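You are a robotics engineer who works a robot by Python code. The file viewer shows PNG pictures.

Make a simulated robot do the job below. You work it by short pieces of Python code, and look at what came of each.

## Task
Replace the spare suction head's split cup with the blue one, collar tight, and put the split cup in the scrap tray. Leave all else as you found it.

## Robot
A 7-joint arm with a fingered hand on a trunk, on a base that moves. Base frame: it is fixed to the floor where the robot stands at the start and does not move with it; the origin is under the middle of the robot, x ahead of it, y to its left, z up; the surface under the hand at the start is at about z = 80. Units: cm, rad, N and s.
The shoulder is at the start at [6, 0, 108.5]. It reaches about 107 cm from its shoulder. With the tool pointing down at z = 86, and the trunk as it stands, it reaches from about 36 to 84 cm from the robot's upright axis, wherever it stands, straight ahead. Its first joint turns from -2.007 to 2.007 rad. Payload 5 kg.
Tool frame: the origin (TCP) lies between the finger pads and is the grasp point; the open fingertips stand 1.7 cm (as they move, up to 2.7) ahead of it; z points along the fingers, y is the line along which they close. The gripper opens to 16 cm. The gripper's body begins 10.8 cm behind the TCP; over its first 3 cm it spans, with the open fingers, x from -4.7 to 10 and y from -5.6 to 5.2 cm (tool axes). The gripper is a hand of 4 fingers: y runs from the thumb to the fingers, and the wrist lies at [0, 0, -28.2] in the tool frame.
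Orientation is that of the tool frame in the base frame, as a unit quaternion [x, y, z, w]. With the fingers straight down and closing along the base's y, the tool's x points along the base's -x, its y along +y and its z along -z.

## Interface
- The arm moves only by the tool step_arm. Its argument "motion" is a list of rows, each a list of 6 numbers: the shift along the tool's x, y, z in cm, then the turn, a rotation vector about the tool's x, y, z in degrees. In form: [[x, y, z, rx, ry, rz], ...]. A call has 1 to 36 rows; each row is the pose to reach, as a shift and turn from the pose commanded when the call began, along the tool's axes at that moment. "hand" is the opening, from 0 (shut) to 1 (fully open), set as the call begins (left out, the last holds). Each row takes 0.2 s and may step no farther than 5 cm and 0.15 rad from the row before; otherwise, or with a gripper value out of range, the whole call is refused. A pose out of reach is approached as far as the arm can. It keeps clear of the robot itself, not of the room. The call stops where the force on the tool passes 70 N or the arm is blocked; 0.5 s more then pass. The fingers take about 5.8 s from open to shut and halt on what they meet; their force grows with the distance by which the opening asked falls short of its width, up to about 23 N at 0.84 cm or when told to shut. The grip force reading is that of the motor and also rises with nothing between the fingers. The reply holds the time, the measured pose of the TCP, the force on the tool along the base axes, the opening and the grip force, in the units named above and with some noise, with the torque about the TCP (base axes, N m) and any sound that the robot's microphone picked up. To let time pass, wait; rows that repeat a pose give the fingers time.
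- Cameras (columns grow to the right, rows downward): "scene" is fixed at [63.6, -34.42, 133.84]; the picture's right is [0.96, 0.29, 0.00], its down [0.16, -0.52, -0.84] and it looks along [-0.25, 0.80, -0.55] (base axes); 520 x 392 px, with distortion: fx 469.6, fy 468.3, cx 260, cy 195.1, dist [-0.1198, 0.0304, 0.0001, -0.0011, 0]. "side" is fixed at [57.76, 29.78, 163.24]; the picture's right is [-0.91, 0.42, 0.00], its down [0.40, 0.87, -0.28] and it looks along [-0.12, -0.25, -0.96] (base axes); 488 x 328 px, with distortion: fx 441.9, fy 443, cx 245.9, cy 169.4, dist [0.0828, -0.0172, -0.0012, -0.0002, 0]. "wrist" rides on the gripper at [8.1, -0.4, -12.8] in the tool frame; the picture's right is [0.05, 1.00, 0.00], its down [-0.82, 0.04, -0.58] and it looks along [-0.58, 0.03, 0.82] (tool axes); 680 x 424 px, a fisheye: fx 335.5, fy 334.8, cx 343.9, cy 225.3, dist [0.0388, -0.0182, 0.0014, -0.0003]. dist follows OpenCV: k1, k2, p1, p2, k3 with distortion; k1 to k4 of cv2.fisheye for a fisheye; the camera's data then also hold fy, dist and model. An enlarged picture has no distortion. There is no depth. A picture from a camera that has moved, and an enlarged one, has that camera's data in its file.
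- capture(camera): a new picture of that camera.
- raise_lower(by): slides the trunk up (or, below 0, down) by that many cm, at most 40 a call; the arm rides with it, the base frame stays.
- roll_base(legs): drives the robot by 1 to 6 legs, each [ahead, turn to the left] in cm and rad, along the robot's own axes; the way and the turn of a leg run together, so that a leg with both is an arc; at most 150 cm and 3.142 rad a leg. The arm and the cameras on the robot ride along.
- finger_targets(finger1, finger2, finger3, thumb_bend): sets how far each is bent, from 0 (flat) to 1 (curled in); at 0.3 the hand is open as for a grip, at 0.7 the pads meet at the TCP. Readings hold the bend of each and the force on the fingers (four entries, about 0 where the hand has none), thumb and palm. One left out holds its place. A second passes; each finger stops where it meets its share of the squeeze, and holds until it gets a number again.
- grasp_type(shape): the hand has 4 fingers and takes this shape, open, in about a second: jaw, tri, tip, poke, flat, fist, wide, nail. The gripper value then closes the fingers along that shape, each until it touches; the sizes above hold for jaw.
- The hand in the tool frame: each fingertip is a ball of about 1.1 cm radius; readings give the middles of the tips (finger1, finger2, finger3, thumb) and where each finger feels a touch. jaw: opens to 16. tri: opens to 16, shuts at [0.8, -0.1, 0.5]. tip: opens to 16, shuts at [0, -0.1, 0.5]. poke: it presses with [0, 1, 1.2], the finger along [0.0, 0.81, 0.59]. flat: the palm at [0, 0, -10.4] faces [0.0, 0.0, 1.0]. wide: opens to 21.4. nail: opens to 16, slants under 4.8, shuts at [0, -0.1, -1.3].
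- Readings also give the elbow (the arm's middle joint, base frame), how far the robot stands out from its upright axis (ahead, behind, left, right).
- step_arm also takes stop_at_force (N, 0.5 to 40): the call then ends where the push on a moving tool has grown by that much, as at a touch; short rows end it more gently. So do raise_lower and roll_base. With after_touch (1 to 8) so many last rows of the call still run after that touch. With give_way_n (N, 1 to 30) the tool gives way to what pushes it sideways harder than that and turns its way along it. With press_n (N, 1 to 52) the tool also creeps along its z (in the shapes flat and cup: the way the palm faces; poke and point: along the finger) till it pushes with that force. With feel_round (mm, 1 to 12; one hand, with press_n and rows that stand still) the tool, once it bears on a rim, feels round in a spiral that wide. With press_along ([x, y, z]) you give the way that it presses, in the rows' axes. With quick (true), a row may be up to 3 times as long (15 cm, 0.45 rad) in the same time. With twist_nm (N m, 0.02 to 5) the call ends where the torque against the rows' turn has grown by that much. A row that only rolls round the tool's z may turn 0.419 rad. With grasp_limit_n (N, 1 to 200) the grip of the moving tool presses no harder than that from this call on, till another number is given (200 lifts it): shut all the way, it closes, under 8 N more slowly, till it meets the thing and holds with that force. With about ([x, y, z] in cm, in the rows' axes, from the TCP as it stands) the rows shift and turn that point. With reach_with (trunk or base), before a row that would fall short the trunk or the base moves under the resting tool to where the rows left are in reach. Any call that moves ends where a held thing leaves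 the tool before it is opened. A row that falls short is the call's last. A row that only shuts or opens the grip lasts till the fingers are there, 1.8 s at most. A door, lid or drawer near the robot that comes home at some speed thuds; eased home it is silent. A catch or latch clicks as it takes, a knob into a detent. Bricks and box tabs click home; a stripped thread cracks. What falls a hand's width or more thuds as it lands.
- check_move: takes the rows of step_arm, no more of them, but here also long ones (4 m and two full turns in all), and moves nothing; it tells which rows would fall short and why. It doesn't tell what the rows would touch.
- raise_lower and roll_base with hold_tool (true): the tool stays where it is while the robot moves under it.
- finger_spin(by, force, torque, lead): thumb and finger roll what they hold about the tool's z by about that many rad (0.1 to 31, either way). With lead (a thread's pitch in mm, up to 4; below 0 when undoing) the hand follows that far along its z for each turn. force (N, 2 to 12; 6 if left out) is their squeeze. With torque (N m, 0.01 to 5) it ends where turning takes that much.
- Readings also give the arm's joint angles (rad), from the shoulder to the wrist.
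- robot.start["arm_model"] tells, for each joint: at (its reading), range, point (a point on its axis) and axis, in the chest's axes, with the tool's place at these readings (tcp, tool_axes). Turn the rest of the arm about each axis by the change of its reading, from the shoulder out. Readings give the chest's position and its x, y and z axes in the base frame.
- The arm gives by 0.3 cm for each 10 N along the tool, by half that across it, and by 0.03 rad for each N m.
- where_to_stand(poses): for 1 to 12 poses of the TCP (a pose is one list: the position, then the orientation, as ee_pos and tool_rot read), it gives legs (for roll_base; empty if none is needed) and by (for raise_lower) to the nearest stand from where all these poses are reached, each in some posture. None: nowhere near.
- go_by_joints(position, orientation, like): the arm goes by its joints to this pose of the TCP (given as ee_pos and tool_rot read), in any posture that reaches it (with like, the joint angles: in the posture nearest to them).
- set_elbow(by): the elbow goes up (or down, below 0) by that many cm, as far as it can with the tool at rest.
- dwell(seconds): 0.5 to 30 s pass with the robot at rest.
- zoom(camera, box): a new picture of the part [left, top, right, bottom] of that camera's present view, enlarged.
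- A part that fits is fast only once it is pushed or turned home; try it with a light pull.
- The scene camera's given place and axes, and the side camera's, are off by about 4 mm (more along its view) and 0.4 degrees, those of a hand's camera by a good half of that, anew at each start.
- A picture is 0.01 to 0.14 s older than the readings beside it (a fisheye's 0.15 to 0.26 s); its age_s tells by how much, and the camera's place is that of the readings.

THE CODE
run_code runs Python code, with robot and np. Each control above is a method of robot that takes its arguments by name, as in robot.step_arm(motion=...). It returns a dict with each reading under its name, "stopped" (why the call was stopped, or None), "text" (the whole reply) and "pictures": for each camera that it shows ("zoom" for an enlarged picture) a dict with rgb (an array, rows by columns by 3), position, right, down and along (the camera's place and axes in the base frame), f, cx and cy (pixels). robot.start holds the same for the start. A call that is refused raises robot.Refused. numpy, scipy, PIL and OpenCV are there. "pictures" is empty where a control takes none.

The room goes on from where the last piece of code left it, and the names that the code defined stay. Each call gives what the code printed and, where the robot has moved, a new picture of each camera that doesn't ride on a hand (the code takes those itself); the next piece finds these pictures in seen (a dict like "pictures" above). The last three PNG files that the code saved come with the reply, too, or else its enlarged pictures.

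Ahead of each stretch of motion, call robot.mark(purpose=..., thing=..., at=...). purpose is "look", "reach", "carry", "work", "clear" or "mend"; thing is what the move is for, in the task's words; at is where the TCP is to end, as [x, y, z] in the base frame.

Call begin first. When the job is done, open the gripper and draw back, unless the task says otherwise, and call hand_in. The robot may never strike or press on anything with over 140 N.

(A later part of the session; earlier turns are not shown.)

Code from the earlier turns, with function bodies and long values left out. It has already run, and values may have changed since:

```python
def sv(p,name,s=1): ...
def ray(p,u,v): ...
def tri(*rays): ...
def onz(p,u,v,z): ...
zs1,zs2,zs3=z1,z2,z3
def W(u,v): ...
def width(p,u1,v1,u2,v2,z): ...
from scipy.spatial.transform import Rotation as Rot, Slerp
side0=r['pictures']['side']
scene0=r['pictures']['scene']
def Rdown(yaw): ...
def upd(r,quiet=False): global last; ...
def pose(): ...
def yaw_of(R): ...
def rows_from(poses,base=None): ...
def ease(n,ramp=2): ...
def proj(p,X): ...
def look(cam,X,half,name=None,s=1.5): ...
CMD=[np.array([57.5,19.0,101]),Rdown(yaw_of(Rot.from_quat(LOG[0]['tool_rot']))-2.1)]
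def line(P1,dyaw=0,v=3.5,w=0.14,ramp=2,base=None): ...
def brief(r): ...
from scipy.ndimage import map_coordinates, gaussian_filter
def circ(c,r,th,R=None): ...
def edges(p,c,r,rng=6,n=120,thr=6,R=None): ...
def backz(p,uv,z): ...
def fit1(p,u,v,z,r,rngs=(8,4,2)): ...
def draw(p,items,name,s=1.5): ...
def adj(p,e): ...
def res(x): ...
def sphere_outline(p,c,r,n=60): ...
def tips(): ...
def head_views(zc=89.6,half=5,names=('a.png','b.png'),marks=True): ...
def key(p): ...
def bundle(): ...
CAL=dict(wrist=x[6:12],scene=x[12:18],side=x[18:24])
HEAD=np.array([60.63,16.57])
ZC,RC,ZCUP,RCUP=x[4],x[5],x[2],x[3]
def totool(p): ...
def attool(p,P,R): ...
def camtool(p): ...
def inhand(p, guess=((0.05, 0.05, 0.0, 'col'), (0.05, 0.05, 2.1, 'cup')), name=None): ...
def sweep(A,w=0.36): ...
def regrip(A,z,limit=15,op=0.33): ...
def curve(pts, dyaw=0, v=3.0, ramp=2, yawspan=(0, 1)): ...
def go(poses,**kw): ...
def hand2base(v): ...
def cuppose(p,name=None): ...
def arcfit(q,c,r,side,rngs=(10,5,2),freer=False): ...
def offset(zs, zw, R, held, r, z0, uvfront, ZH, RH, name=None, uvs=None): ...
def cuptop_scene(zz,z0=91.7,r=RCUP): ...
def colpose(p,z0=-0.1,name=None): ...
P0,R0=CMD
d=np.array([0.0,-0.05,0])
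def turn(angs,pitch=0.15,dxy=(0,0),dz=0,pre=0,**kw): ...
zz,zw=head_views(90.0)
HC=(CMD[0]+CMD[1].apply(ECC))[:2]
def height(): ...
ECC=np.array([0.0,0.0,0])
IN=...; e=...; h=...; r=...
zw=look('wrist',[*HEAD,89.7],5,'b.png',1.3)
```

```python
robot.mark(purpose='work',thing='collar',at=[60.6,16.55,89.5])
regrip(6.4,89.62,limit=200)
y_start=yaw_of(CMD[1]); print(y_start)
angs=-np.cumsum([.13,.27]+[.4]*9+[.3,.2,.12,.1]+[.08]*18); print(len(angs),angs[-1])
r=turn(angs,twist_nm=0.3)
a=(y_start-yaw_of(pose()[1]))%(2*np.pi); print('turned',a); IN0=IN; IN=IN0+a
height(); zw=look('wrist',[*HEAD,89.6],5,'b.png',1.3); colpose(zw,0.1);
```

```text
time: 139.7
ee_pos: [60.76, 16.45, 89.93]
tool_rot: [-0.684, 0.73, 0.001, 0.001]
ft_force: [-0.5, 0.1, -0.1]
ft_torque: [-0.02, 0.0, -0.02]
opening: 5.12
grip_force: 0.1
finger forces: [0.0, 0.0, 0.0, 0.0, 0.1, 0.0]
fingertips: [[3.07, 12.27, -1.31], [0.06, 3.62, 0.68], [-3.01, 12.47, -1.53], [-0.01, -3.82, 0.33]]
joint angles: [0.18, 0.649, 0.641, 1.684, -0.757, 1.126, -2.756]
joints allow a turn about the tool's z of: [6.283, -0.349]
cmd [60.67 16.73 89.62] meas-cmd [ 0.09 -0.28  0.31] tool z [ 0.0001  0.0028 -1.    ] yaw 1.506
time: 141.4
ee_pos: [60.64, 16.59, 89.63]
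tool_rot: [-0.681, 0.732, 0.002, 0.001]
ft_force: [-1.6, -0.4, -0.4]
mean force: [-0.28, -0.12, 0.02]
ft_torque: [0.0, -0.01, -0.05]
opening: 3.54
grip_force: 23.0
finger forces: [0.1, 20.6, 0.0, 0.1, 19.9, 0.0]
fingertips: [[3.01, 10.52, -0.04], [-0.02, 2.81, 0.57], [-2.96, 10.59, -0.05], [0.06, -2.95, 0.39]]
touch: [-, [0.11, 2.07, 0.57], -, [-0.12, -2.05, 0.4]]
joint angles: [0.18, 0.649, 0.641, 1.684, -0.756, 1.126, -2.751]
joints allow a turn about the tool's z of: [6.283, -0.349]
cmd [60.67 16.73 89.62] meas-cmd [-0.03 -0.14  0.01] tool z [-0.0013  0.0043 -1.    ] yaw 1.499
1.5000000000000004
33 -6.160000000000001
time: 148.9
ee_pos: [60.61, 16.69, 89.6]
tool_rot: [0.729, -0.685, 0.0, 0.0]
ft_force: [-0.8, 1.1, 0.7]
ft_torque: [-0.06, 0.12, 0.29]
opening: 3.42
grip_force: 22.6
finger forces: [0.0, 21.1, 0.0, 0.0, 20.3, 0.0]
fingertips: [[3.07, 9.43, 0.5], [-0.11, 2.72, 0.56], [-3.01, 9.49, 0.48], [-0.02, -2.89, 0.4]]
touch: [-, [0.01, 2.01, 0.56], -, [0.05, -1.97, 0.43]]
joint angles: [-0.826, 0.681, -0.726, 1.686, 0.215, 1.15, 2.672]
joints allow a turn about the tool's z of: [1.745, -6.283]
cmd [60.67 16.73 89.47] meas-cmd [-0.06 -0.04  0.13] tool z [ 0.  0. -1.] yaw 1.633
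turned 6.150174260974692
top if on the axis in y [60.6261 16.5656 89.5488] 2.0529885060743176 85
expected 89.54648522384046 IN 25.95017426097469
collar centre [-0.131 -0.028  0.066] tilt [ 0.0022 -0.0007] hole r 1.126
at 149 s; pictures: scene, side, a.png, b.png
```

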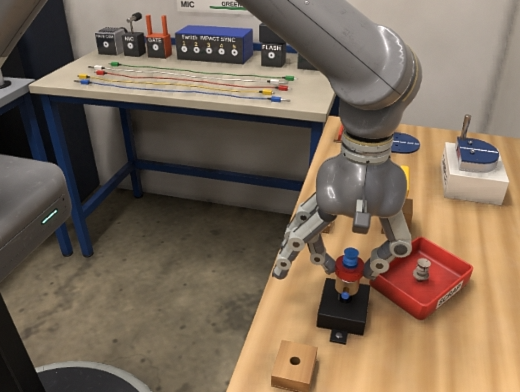

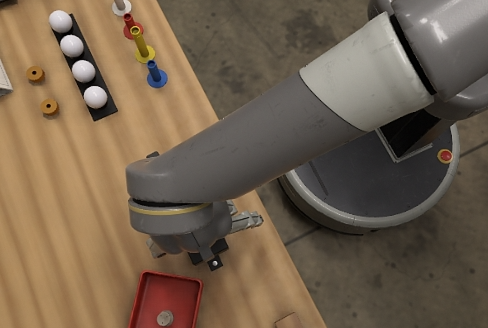

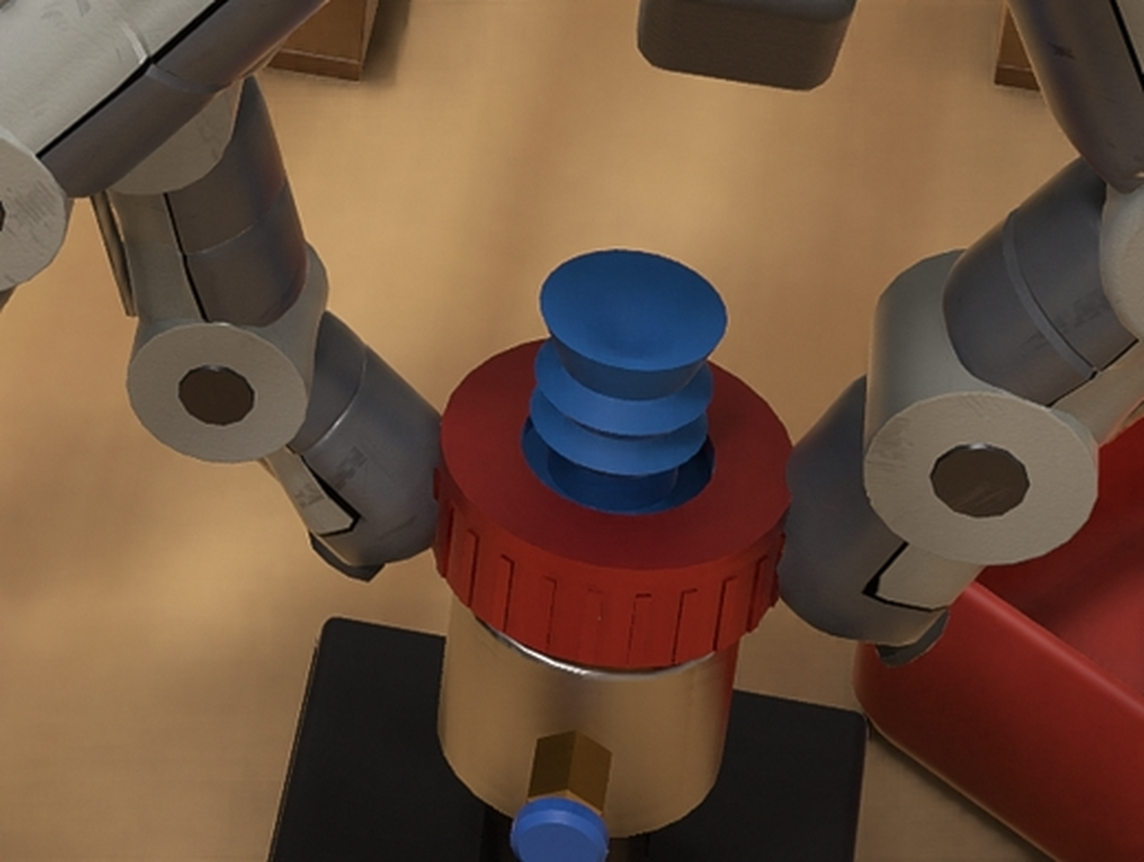

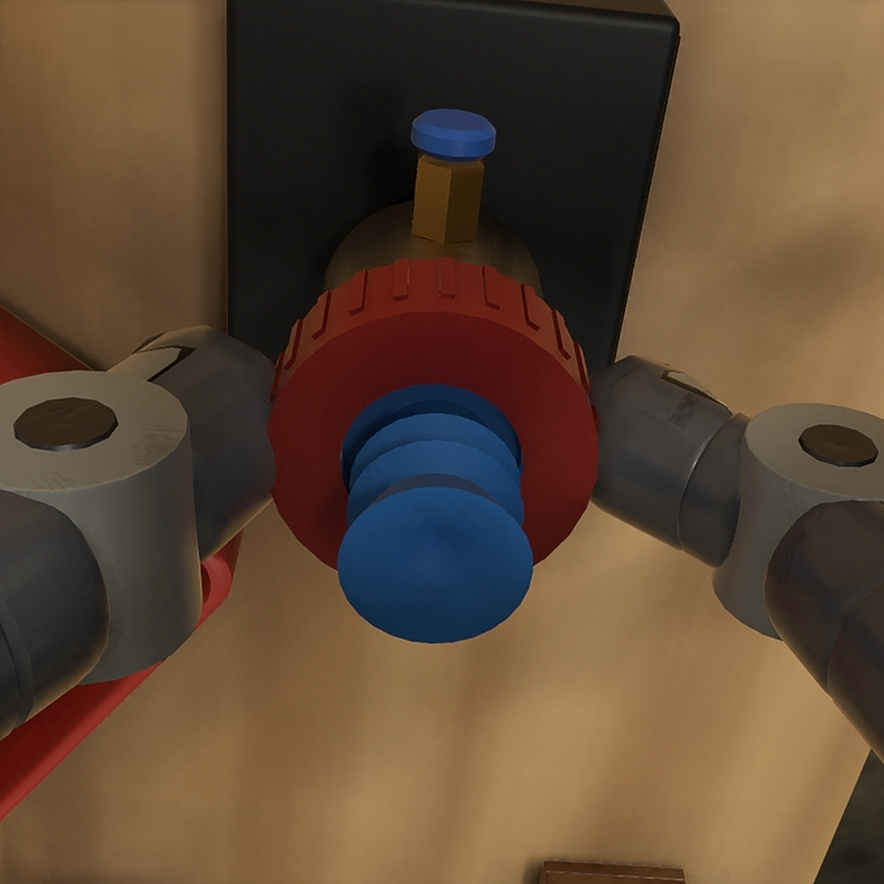

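```python
cuptop_scene(zs1,89.566,RC)
def ribphase(p,z=89.56):
    q=adj(p,CAL['scene']); t=np.radians(np.linspace(-135,-45,361)); g=p['rgb'][...,0].astype(float)
    pr=np.mean([map_coordinates(g,proj(q,circ(np.array([60.626,16.5656,z-h]),2.09,t))[:,::-1].T,order=1) for h in np.linspace(.6,1.3,15)],0)
    pr=(pr-gaussian_filter(pr,20))*np.hanning(len(t)); c=(pr*np.exp(-24j*t)).sum(); return round(-np.angle(c)/24,4),round(abs(c),1)
s0=look('scene',[*HEAD,89.6],4); print('rib phase start',ribphase(zs1),'now',ribphase(s0),'period',2*np.pi/24)
w_before=zw
r=turn(-np.arange(1,9)*0.04,twist_nm=0.2)
s1=look('scene',[*HEAD,89.6],4,'a.png',2.2); print('rib phase',ribphase(s1)); cuptop_scene(s1,89.55,RC)
zw=look('wrist',[*HEAD,89.6],5,'b.png',1.3); colpose(zw,0.1);
```

```text
top if on the axis in y [60.6335 16.5656 89.5636] 2.0543241558614325 94
rib phase start (np.float64(-0.0588), np.float64(221.9)) now (np.float64(-0.0632), np.float64(177.0)) period 0.2617993877991494
time: 151.9
ee_pos: [60.63, 16.68, 89.6]
tool_rot: [-0.622, 0.783, 0.001, -0.002]
ft_force: [0.5, -0.8, -0.5]
ft_torque: [-0.03, 0.08, 0.35]
opening: 3.42
grip_force: 22.8
finger forces: [0.0, 22.3, 0.0, 0.0, 22.7, 0.1]
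fingertips: [[3.07, 9.43, 0.5], [-0.11, 2.72, 0.56], [-3.01, 9.49, 0.48], [-0.02, -2.89, 0.4]]
touch: [-, [-0.03, 2.03, 0.55], -, [0.04, -2.08, 0.34]]
joint angles: [-0.932, 0.757, -0.899, 1.681, 0.332, 1.229, 2.843]
joints allow a turn about the tool's z of: [1.396, -6.283]
stopped in row 8: the torque grew by the amount asked; the commanded pose is now the measured one
cmd [60.67 16.73 89.47] meas-cmd [-0.04 -0.05  0.13] tool z [-0.0044 -0.0009 -1.    ] yaw 1.343
rib phase (np.float64(0.0582), np.float64(194.7))
top if on the axis in y [60.6252 16.5656 89.5475] 2.0524354883002442 82
collar centre [-0.102 -0.034  0.064] tilt [-0.0029 -0.002 ] hole r 1.125
at 152 s; pictures: scene, side, a.png, b.png
```

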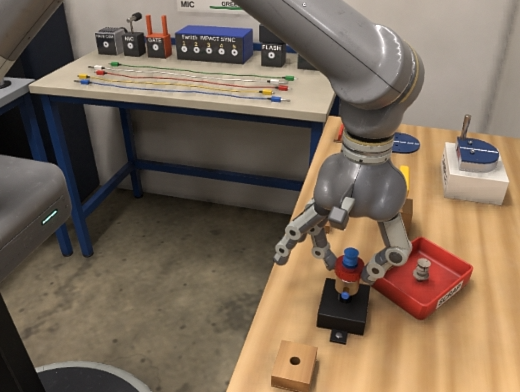

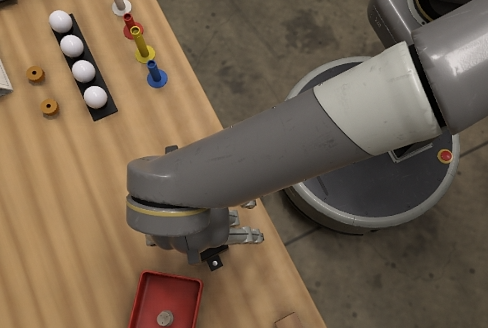

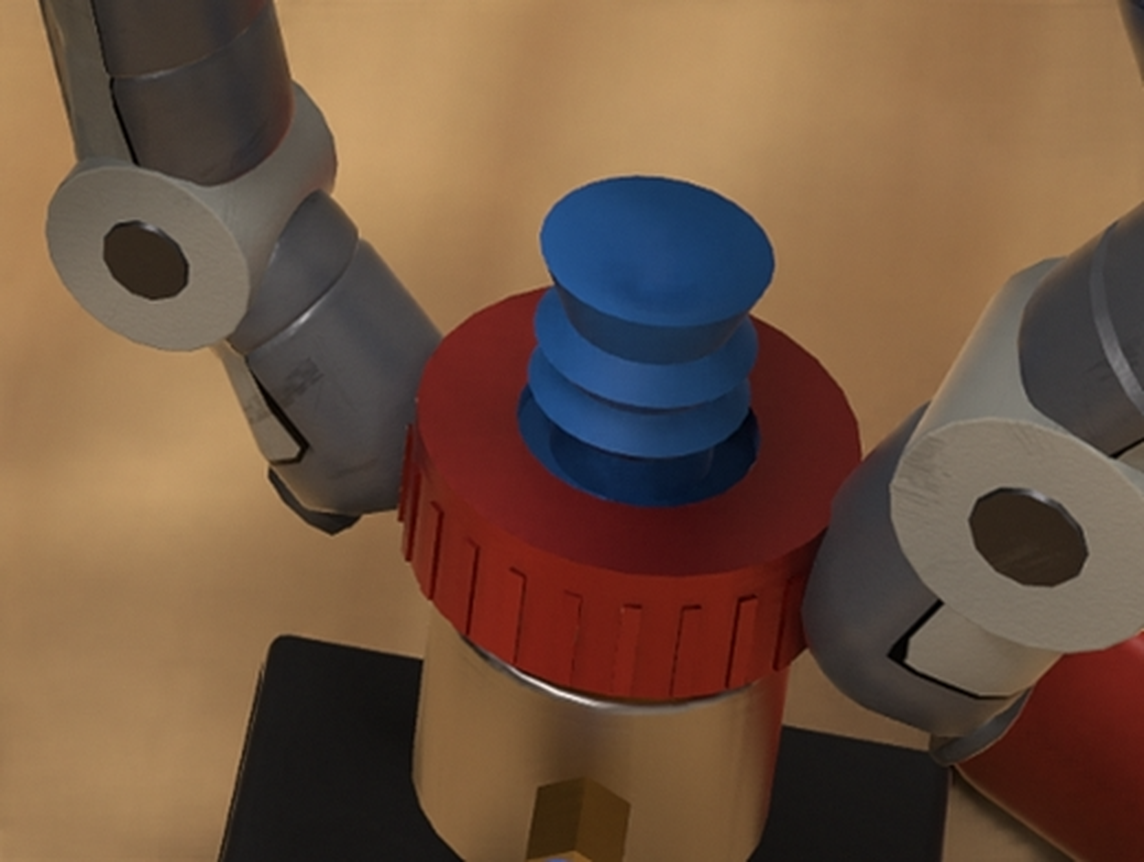

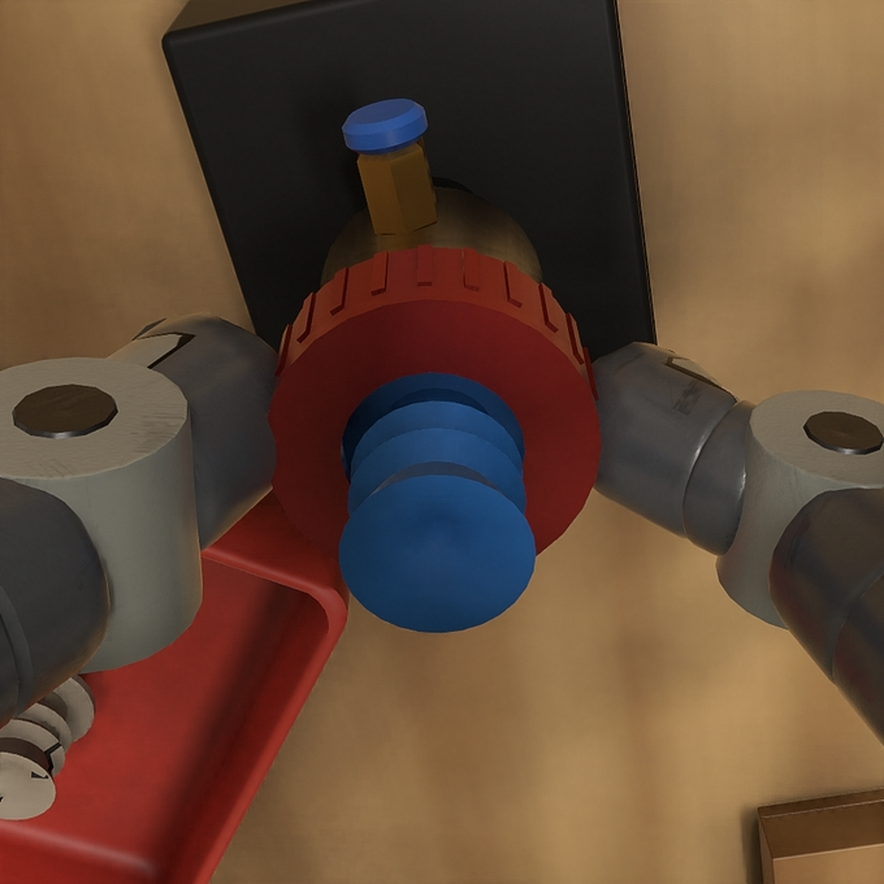

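```python
robot.mark(purpose='clear',thing='collar',at=[50,22,106])
P0,R0=CMD
ps=[(P0,R0)]+curve([P0+[0,0,5],[57,18.5,101],[50,22,106]],0,v=3.0,ramp=3)
go(ps,hand=0.45)
zz=look('scene',[66,21,85],12,'a.png',2.2); s2=look('scene',[*HEAD,89.6],4,'b.png',2); print(ribphase(s2)); cuptop_scene(s2,89.55,RC); cuptop_scene(s2,91.67)
a=robot.capture(camera='scene')['pictures']['scene']['rgb']; b=robot.capture(camera='side')['pictures']['side']['rgb']
im=np.zeros((392+328,1040,3),np.uint8); im[:392,:520]=scene0['rgb']; im[:392,520:]=a; im[392:,:488]=side0['rgb']; im[392:,520:1008]=b; sv(im,'c.png',1.3)
```

```text
time: 155.8
ee_pos: [50.06, 21.92, 106.11]
tool_rot: [-0.617, 0.787, -0.001, 0.0]
ft_force: [0.5, 0.0, -0.9]
ft_torque: [-0.02, 0.02, -0.01]
opening: 7.18
grip_force: 0.0
finger forces: [0.0, 0.1, 0.0, 0.0, 0.0, 0.0]
fingertips: [[2.9, 12.53, -1.5], [-0.04, 4.58, 0.71], [-2.96, 12.43, -1.47], [0.05, -4.92, 0.43]]
joint angles: [-1.536, 0.728, -1.56, 1.77, 0.22, 1.7, 2.707]
joints allow a turn about the tool's z of: [1.396, -6.283]
cmd [ 50.  22. 106.] meas-cmd [ 0.06 -0.08  0.11] tool z [ 0.0012 -0.0016 -1.    ] yaw 1.33
(np.float64(0.0717), np.float64(169.0))
top if on the axis in y [60.6275 16.5656 89.5545] 2.0544879856720693 81
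top if on the axis in y [60.5855 16.5656 91.6715] 1.0639114791350734 118
at 156 s; pictures: scene, side, a.png, b.png, c.png
```

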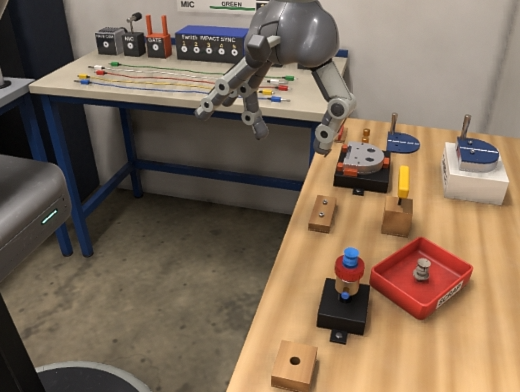

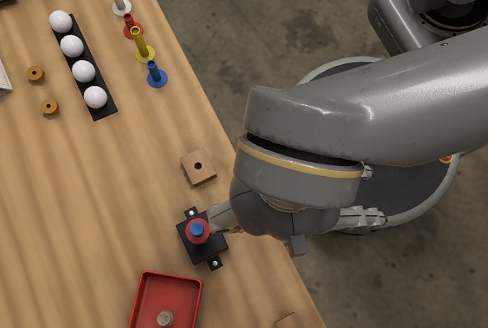

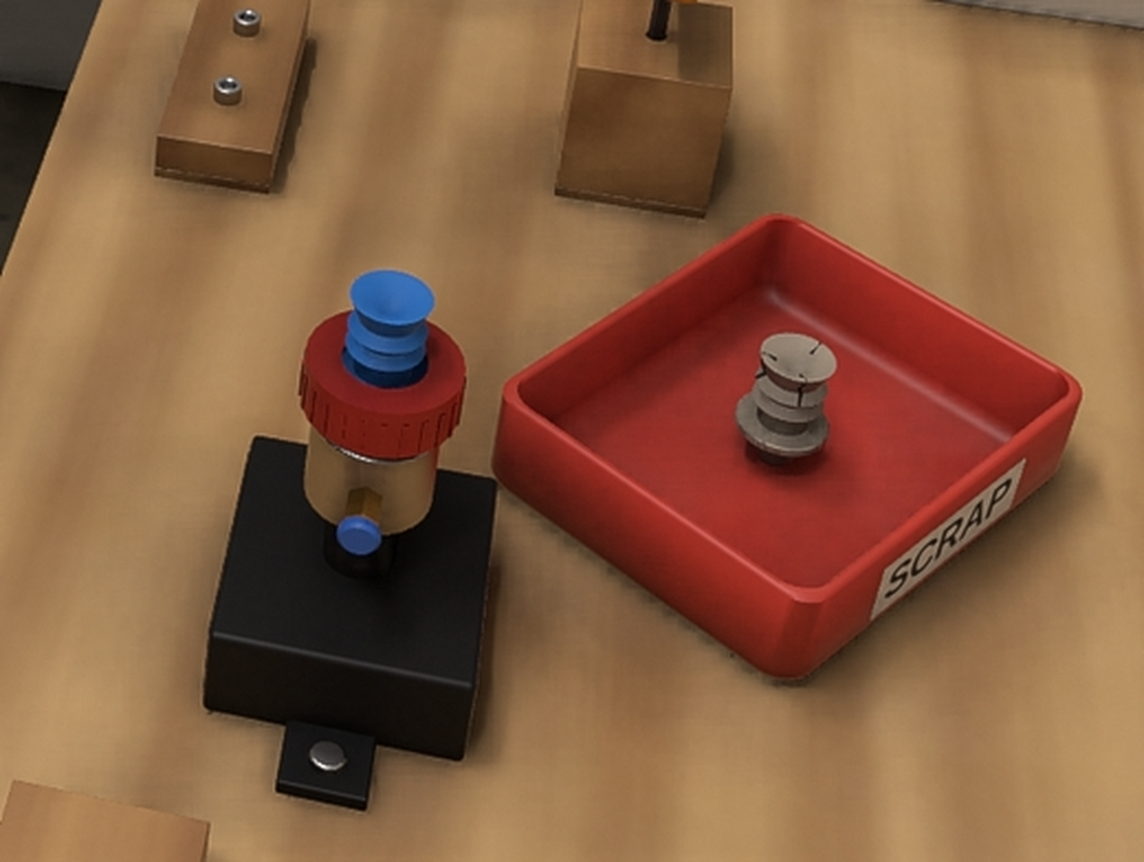

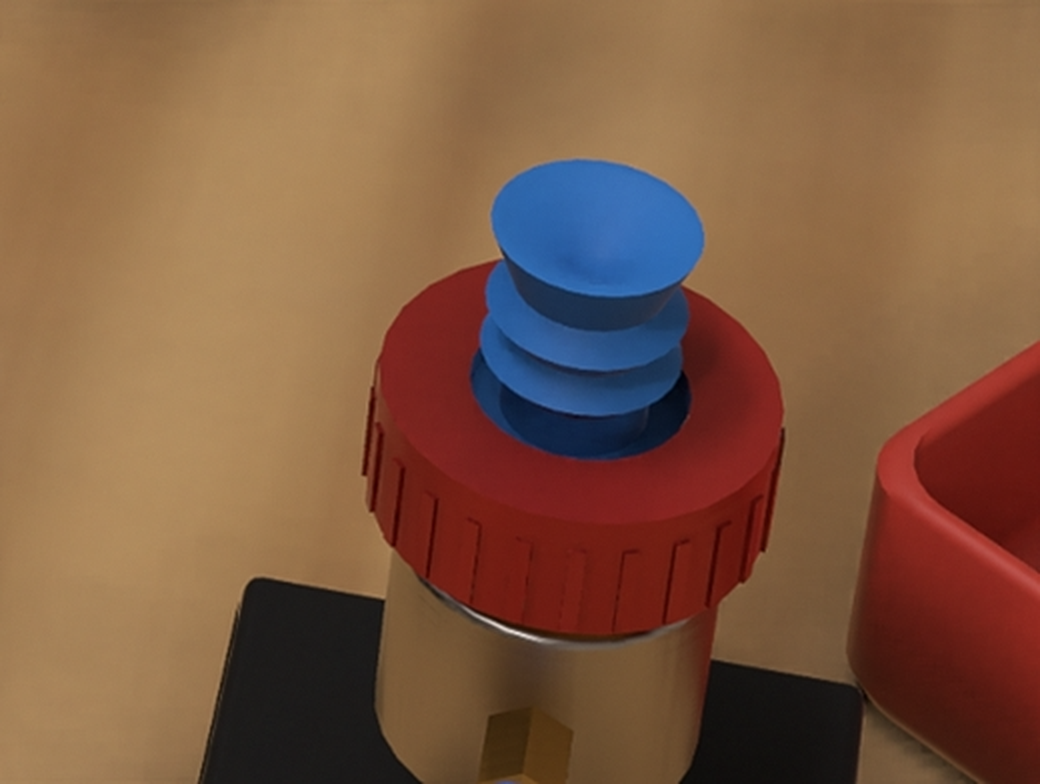

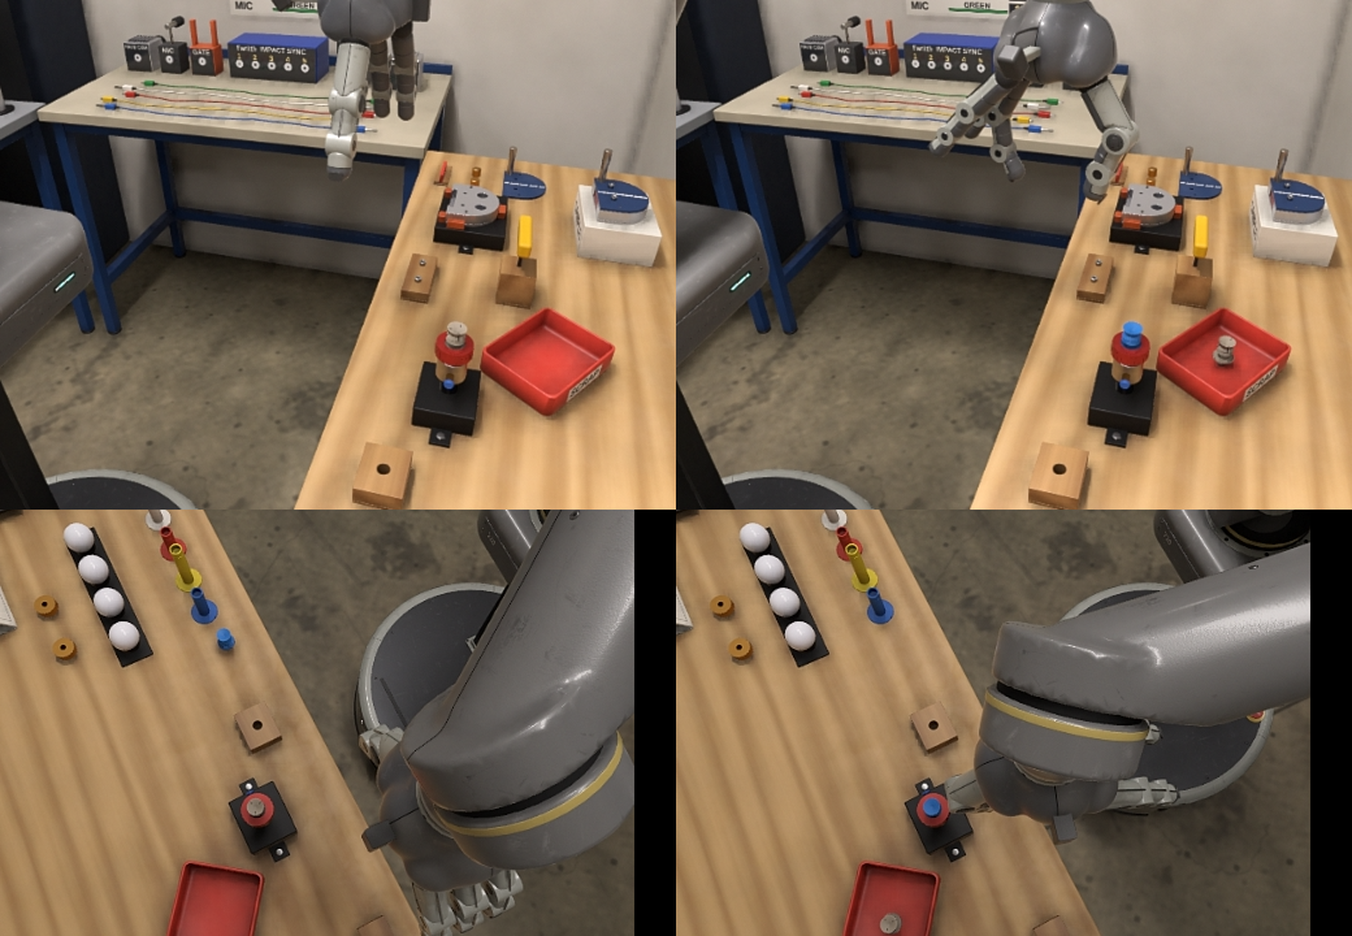

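Request:
hand_in()

```text
Handed in.
```

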